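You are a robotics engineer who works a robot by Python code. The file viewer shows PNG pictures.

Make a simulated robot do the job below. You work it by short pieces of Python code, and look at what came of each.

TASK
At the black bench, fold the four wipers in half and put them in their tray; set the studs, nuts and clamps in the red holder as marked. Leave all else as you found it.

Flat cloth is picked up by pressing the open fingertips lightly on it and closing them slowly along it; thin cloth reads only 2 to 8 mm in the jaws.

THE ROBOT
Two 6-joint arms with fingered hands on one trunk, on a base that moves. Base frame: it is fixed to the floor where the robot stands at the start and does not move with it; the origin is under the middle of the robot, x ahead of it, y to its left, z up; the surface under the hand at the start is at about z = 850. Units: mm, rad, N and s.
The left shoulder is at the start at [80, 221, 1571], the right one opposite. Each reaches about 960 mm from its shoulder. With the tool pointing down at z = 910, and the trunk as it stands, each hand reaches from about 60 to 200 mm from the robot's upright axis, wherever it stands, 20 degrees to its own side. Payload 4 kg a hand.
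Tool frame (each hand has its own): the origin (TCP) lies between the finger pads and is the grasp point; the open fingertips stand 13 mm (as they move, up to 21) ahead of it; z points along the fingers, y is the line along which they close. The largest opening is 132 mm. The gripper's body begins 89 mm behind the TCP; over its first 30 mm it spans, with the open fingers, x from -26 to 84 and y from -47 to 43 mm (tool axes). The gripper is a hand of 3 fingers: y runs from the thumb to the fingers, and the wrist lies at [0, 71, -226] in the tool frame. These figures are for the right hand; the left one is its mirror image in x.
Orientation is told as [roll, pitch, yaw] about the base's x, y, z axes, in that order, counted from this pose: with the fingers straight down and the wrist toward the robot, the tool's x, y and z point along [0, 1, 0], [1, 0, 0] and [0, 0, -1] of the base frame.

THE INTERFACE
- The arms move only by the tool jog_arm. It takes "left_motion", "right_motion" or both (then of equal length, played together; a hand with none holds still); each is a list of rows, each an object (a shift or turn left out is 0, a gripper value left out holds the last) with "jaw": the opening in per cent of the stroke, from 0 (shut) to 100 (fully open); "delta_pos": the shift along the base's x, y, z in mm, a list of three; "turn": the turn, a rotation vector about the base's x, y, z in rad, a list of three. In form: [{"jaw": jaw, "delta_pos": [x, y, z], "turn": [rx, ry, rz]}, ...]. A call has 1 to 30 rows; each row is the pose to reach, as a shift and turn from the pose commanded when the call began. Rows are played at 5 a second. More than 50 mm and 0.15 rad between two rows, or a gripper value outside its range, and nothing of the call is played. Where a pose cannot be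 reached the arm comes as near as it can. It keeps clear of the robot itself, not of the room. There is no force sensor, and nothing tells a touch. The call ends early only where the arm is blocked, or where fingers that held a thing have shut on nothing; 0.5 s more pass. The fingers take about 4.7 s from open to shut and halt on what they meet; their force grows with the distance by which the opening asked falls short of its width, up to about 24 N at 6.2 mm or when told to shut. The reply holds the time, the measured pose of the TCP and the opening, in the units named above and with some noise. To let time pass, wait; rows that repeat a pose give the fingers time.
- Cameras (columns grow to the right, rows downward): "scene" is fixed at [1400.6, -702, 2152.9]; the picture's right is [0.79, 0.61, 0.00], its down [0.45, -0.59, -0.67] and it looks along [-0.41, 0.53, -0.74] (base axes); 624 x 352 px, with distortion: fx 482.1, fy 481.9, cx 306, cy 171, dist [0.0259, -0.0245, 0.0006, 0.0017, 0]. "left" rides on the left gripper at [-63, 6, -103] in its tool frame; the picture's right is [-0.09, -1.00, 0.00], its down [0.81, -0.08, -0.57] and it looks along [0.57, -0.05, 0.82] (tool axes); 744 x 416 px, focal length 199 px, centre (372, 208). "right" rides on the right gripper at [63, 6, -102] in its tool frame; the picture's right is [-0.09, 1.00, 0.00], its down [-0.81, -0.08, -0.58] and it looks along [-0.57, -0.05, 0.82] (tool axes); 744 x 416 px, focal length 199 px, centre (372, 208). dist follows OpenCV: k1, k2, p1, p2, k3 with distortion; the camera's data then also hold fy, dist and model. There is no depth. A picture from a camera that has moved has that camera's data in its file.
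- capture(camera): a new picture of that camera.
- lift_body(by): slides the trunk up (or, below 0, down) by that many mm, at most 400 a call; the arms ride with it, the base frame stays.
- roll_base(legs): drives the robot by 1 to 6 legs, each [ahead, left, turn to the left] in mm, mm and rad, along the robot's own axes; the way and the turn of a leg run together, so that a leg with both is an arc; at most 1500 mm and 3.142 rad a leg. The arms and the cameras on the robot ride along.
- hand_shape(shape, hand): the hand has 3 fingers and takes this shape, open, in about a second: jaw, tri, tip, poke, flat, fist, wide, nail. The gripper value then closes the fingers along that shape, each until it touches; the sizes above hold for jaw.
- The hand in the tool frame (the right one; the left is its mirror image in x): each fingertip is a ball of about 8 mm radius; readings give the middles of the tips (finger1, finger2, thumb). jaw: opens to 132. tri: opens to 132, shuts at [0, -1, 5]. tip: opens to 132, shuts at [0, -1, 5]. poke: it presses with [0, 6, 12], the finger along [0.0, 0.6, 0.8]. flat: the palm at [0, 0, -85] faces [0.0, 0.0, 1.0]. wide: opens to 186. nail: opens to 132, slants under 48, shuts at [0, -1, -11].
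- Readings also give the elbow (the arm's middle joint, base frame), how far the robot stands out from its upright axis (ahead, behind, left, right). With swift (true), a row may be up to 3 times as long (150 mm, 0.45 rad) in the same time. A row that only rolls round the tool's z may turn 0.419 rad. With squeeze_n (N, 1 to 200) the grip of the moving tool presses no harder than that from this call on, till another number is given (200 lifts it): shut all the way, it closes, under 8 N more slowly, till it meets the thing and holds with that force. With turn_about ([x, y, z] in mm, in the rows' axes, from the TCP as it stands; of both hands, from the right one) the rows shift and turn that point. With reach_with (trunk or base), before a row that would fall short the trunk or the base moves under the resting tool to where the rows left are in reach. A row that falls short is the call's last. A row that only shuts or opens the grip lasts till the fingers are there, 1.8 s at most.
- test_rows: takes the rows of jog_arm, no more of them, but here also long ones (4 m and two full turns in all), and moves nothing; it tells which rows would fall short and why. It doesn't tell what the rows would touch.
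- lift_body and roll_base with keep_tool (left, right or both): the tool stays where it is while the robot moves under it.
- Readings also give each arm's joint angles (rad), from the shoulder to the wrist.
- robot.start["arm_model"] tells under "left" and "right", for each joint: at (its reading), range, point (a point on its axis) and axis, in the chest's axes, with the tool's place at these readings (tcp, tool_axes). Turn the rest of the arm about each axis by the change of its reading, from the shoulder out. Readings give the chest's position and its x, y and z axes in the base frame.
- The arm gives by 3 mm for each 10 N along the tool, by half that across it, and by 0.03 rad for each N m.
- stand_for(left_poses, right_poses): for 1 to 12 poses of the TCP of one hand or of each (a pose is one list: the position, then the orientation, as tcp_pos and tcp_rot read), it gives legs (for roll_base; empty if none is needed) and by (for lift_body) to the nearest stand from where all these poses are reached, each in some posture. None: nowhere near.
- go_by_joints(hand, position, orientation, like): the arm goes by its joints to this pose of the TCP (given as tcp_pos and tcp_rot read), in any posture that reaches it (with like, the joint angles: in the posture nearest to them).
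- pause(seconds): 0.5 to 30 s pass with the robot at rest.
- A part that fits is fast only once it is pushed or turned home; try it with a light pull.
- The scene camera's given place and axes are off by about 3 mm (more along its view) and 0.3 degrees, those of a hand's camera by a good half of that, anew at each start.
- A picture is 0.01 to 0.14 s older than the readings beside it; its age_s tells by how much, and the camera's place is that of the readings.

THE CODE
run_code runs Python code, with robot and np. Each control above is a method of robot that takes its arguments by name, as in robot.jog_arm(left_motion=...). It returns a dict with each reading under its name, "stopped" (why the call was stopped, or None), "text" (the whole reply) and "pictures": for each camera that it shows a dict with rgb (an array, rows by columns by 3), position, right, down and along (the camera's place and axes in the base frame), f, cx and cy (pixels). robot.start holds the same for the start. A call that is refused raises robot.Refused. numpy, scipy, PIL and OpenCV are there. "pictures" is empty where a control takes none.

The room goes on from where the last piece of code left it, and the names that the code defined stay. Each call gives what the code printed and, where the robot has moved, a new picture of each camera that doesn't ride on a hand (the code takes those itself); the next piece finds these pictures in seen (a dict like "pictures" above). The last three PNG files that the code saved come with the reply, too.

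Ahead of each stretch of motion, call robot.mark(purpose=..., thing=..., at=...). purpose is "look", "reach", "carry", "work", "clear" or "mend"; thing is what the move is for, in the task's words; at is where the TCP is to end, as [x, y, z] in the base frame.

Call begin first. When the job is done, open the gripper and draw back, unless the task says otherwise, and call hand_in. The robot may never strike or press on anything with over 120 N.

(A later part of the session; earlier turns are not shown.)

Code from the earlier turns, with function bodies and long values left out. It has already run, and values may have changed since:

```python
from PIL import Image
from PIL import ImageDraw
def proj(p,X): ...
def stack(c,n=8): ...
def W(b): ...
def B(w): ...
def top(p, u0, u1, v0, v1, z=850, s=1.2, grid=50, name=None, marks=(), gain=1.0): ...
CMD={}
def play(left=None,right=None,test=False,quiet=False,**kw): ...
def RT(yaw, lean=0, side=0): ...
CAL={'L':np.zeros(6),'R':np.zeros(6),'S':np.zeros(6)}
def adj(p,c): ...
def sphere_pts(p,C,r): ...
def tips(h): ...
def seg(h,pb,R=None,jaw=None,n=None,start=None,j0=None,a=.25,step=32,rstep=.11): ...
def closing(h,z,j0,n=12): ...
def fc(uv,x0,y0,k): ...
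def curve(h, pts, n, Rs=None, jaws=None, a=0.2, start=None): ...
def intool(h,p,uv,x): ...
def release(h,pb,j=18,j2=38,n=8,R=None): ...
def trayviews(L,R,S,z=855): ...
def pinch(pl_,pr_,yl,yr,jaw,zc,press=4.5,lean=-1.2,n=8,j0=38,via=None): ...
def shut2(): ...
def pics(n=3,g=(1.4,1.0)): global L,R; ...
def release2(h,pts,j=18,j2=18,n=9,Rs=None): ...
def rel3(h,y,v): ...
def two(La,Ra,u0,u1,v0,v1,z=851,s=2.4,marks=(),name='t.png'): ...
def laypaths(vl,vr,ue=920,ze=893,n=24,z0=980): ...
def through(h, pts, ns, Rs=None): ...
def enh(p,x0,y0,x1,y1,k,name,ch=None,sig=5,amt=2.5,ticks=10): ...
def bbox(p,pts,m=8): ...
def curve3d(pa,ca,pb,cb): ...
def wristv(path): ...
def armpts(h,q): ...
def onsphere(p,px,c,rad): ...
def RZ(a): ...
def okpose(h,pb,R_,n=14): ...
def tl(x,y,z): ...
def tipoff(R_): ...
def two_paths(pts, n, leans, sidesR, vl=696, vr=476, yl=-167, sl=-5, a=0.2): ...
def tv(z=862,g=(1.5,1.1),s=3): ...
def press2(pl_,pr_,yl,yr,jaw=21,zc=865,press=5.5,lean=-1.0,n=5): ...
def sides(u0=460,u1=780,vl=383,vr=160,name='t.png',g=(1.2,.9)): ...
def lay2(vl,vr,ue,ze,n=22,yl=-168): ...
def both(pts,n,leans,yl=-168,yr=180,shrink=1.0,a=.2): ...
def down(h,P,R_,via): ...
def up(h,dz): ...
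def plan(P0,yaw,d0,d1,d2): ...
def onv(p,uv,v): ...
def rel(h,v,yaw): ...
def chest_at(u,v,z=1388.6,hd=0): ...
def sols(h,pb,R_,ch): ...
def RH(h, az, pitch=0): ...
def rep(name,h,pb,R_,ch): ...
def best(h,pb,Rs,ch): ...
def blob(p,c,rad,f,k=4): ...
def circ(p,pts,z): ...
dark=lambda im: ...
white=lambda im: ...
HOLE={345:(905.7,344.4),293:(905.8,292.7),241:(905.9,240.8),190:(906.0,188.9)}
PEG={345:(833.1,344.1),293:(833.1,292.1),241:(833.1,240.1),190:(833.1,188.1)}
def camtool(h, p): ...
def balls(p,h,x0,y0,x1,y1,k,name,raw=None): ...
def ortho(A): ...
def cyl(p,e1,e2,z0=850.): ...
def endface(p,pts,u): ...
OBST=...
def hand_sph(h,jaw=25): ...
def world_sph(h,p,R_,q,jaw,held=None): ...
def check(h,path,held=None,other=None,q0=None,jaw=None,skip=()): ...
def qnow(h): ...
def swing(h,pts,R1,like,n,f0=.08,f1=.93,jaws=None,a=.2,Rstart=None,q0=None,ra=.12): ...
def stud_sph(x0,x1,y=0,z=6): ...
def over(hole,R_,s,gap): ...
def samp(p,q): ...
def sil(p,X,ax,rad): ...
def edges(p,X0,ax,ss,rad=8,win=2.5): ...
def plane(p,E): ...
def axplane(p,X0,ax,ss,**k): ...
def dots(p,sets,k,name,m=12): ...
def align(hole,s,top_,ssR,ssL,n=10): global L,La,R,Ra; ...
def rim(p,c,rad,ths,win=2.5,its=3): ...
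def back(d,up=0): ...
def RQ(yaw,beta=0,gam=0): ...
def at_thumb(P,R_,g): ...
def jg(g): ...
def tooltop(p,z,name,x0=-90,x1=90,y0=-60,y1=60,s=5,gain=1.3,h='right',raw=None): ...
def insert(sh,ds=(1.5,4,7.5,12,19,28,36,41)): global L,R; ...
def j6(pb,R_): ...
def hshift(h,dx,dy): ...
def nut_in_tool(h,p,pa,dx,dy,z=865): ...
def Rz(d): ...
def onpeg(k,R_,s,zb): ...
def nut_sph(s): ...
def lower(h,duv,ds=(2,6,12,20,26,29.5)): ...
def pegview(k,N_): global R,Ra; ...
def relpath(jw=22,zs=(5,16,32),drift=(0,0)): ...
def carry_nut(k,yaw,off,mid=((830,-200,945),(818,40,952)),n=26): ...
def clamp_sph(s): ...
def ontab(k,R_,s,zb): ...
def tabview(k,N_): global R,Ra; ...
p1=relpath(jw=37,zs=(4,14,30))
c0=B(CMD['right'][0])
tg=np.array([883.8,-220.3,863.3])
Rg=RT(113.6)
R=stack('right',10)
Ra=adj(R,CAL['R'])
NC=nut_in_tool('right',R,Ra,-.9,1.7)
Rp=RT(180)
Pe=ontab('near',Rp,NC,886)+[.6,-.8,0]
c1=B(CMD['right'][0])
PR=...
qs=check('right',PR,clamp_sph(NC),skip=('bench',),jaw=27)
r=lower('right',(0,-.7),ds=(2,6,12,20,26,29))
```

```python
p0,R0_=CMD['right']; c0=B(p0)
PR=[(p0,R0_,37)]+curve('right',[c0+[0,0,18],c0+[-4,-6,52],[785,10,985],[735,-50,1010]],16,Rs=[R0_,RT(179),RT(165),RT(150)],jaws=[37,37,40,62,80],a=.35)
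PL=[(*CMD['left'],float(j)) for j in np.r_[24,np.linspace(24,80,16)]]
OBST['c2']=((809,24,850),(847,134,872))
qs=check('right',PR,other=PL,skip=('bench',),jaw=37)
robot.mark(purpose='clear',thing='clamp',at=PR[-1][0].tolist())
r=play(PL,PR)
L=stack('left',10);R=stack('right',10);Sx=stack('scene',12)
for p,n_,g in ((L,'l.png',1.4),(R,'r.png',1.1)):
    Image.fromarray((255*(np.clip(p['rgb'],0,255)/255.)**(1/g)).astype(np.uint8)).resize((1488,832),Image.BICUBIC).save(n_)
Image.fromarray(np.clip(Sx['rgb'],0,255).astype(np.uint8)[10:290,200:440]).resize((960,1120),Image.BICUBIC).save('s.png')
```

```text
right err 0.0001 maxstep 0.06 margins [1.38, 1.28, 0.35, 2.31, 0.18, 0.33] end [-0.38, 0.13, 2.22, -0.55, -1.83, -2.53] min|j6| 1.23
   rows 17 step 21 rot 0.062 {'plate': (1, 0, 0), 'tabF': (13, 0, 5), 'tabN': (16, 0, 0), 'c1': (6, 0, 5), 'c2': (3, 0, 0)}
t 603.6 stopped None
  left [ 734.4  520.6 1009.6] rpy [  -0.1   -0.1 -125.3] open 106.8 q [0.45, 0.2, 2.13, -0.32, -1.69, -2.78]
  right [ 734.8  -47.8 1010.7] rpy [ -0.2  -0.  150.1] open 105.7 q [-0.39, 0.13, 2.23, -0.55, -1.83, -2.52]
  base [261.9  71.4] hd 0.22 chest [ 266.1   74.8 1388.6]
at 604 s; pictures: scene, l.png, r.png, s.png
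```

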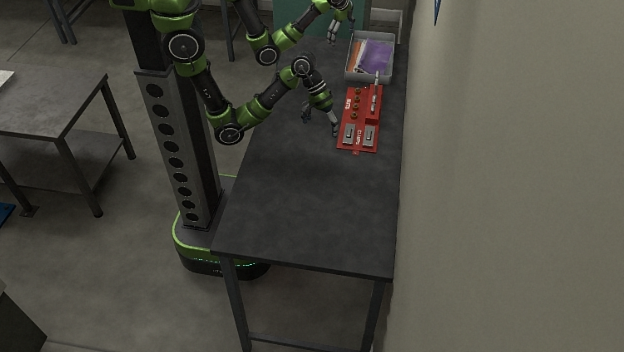

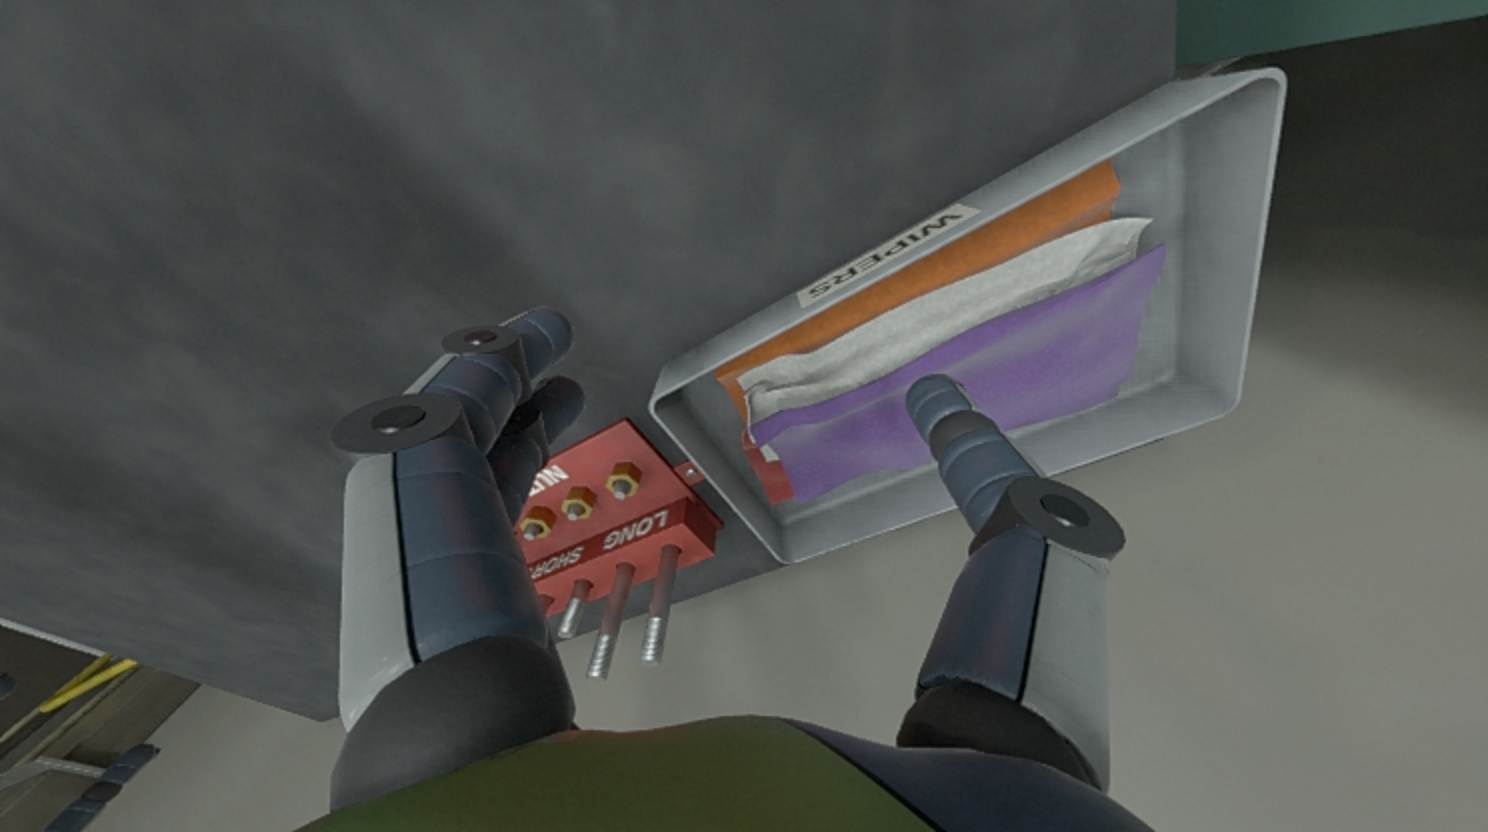

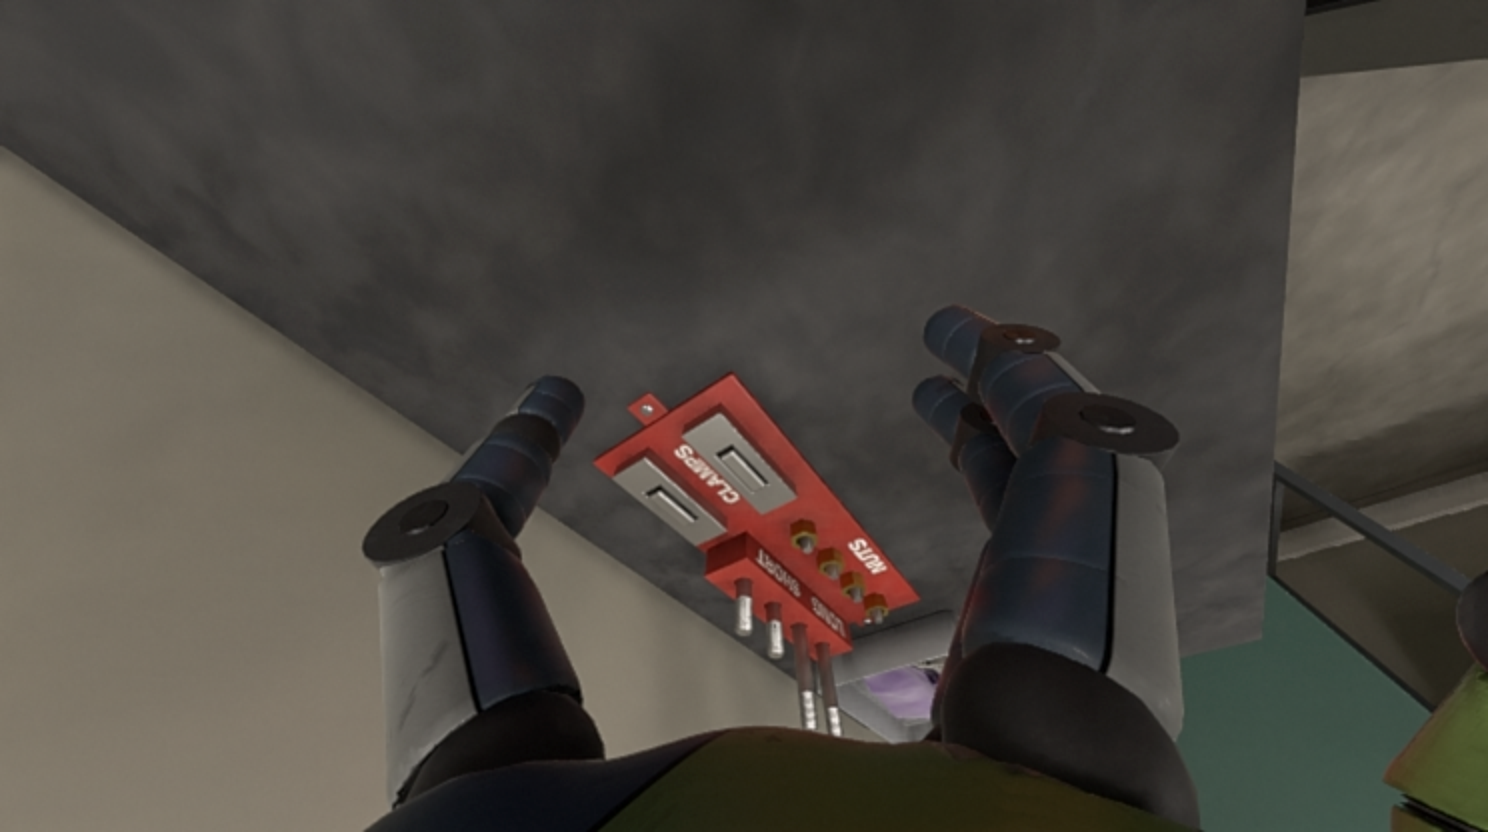

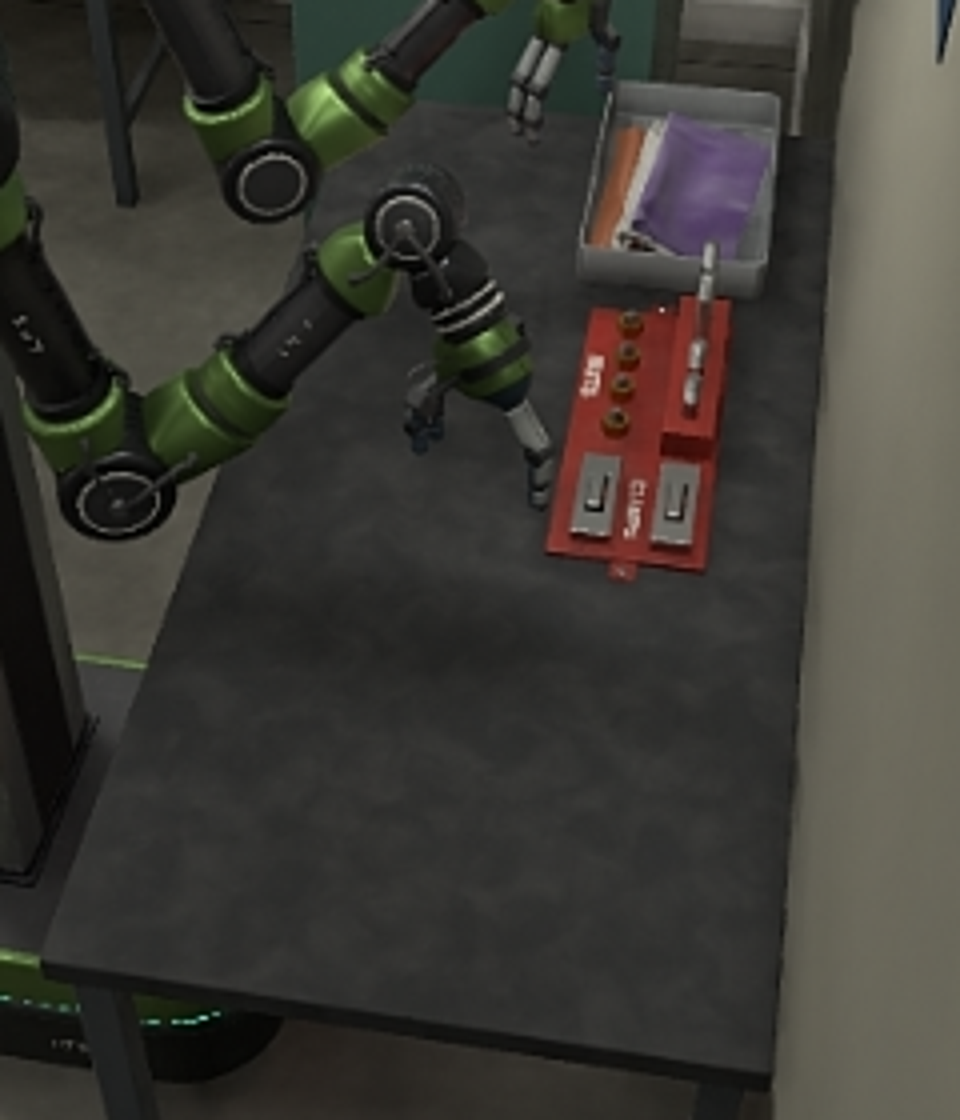

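```python
La,Ra=adj(L,CAL['L']),adj(R,CAL['R'])
an=np.radians(np.arange(0,360,20))
def ring(c,z,rad): return np.array([W([c[0]+rad*np.cos(a),c[1]+rad*np.sin(a),z]) for a in an])
rings=[ring(HOLE[k],z,7.5) for k,z in((345,983),(293,983),(241,937),(190,937))]+[ring(PEG[k],872,12) for k in PEG]
def overlay(p,box,s,name,g=1.3):
    x0,y0,x1,y1=box; im=(255*(np.clip(p['rgb'],0,255)/255.)**(1/g)).astype(np.uint8)[y0:y1,x0:x1]
    I=Image.fromarray(im).resize(((x1-x0)*s,(y1-y0)*s),Image.BICUBIC); d=ImageDraw.Draw(I)
    for rg in rings:
        for x,y in proj(p,rg): X_,Y_=(x-x0+.5)*s,(y-y0+.5)*s; d.ellipse([X_-1,Y_-1,X_+1,Y_+1],fill=(0,255,0))
    I.rotate(180).save(name)
overlay(Ra,(290,180,470,370),6,'r.png',1.1); overlay(La,(240,200,380,350),7,'l.png')
top(La,750,980,420,770,z=868,s=3.5,grid=0,gain=1.4,name='t.png')
```

```text
at 604 s; pictures: r.png, l.png, t.png
```

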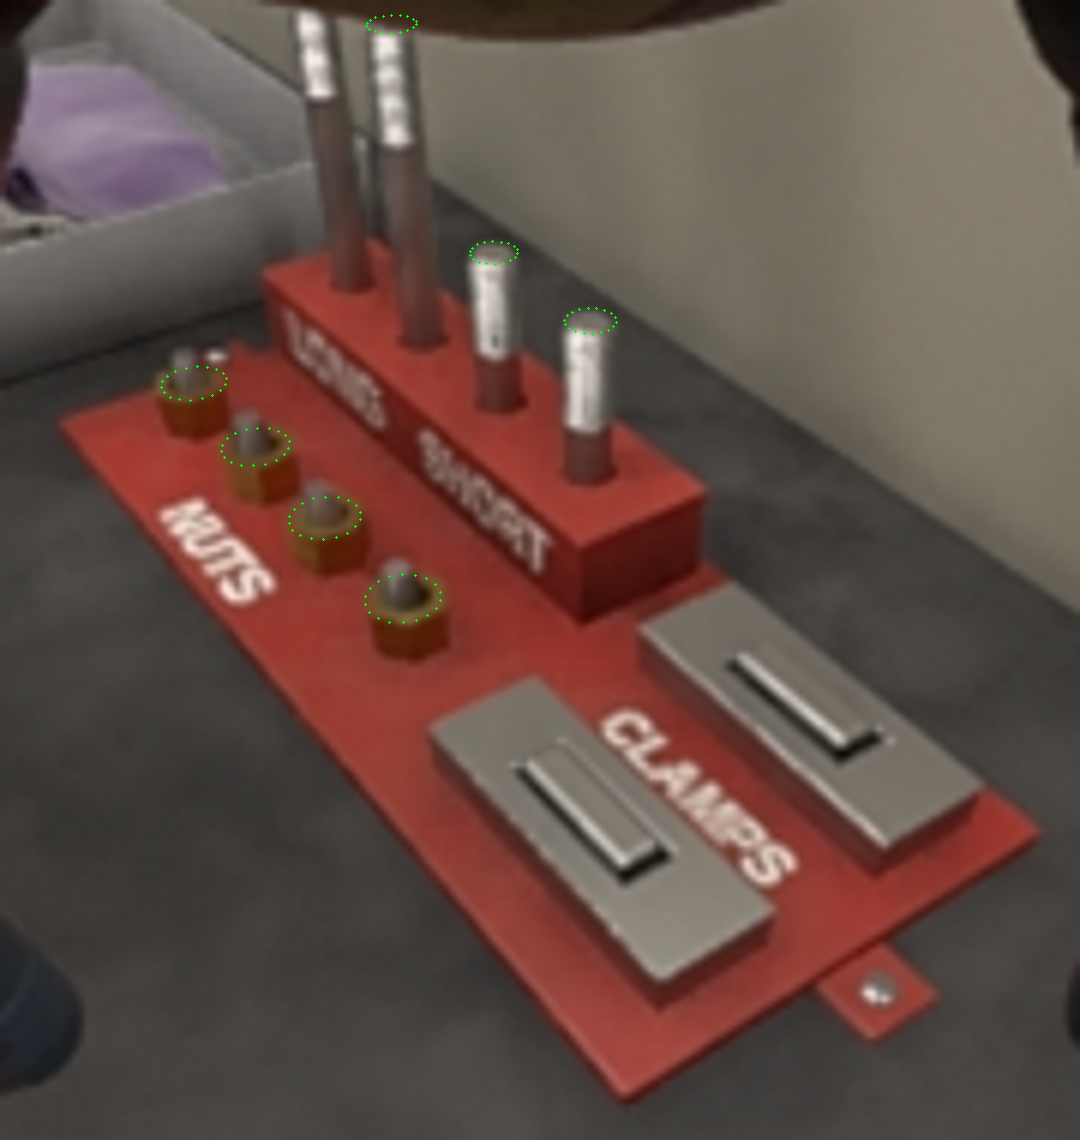

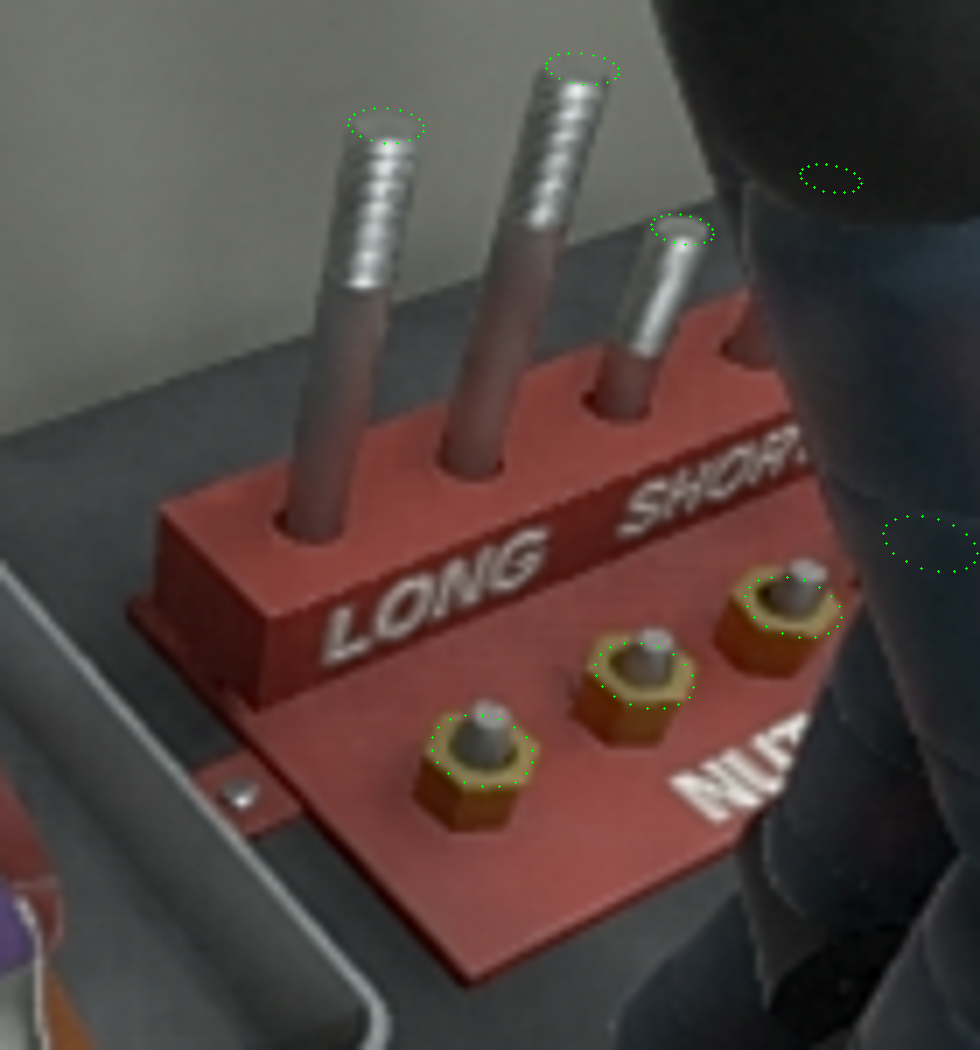

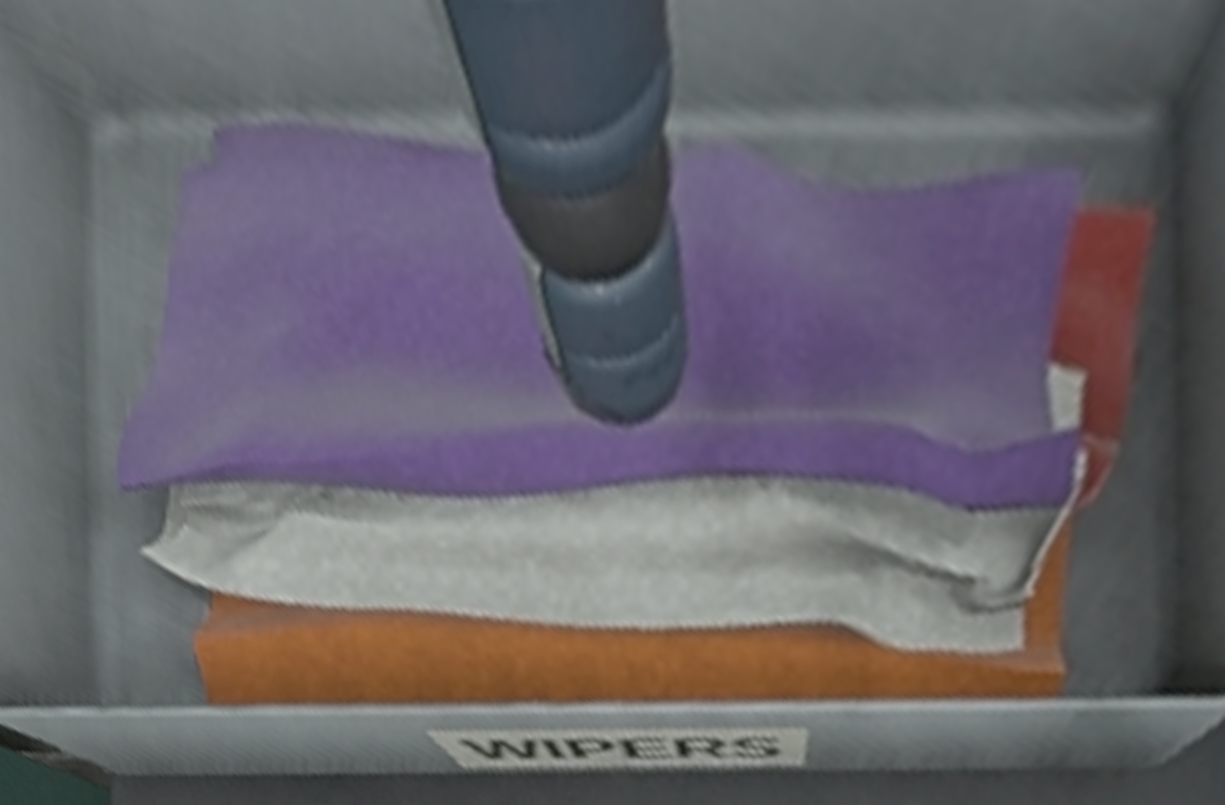

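Request:
hand_in()

```text
Handed in.
```

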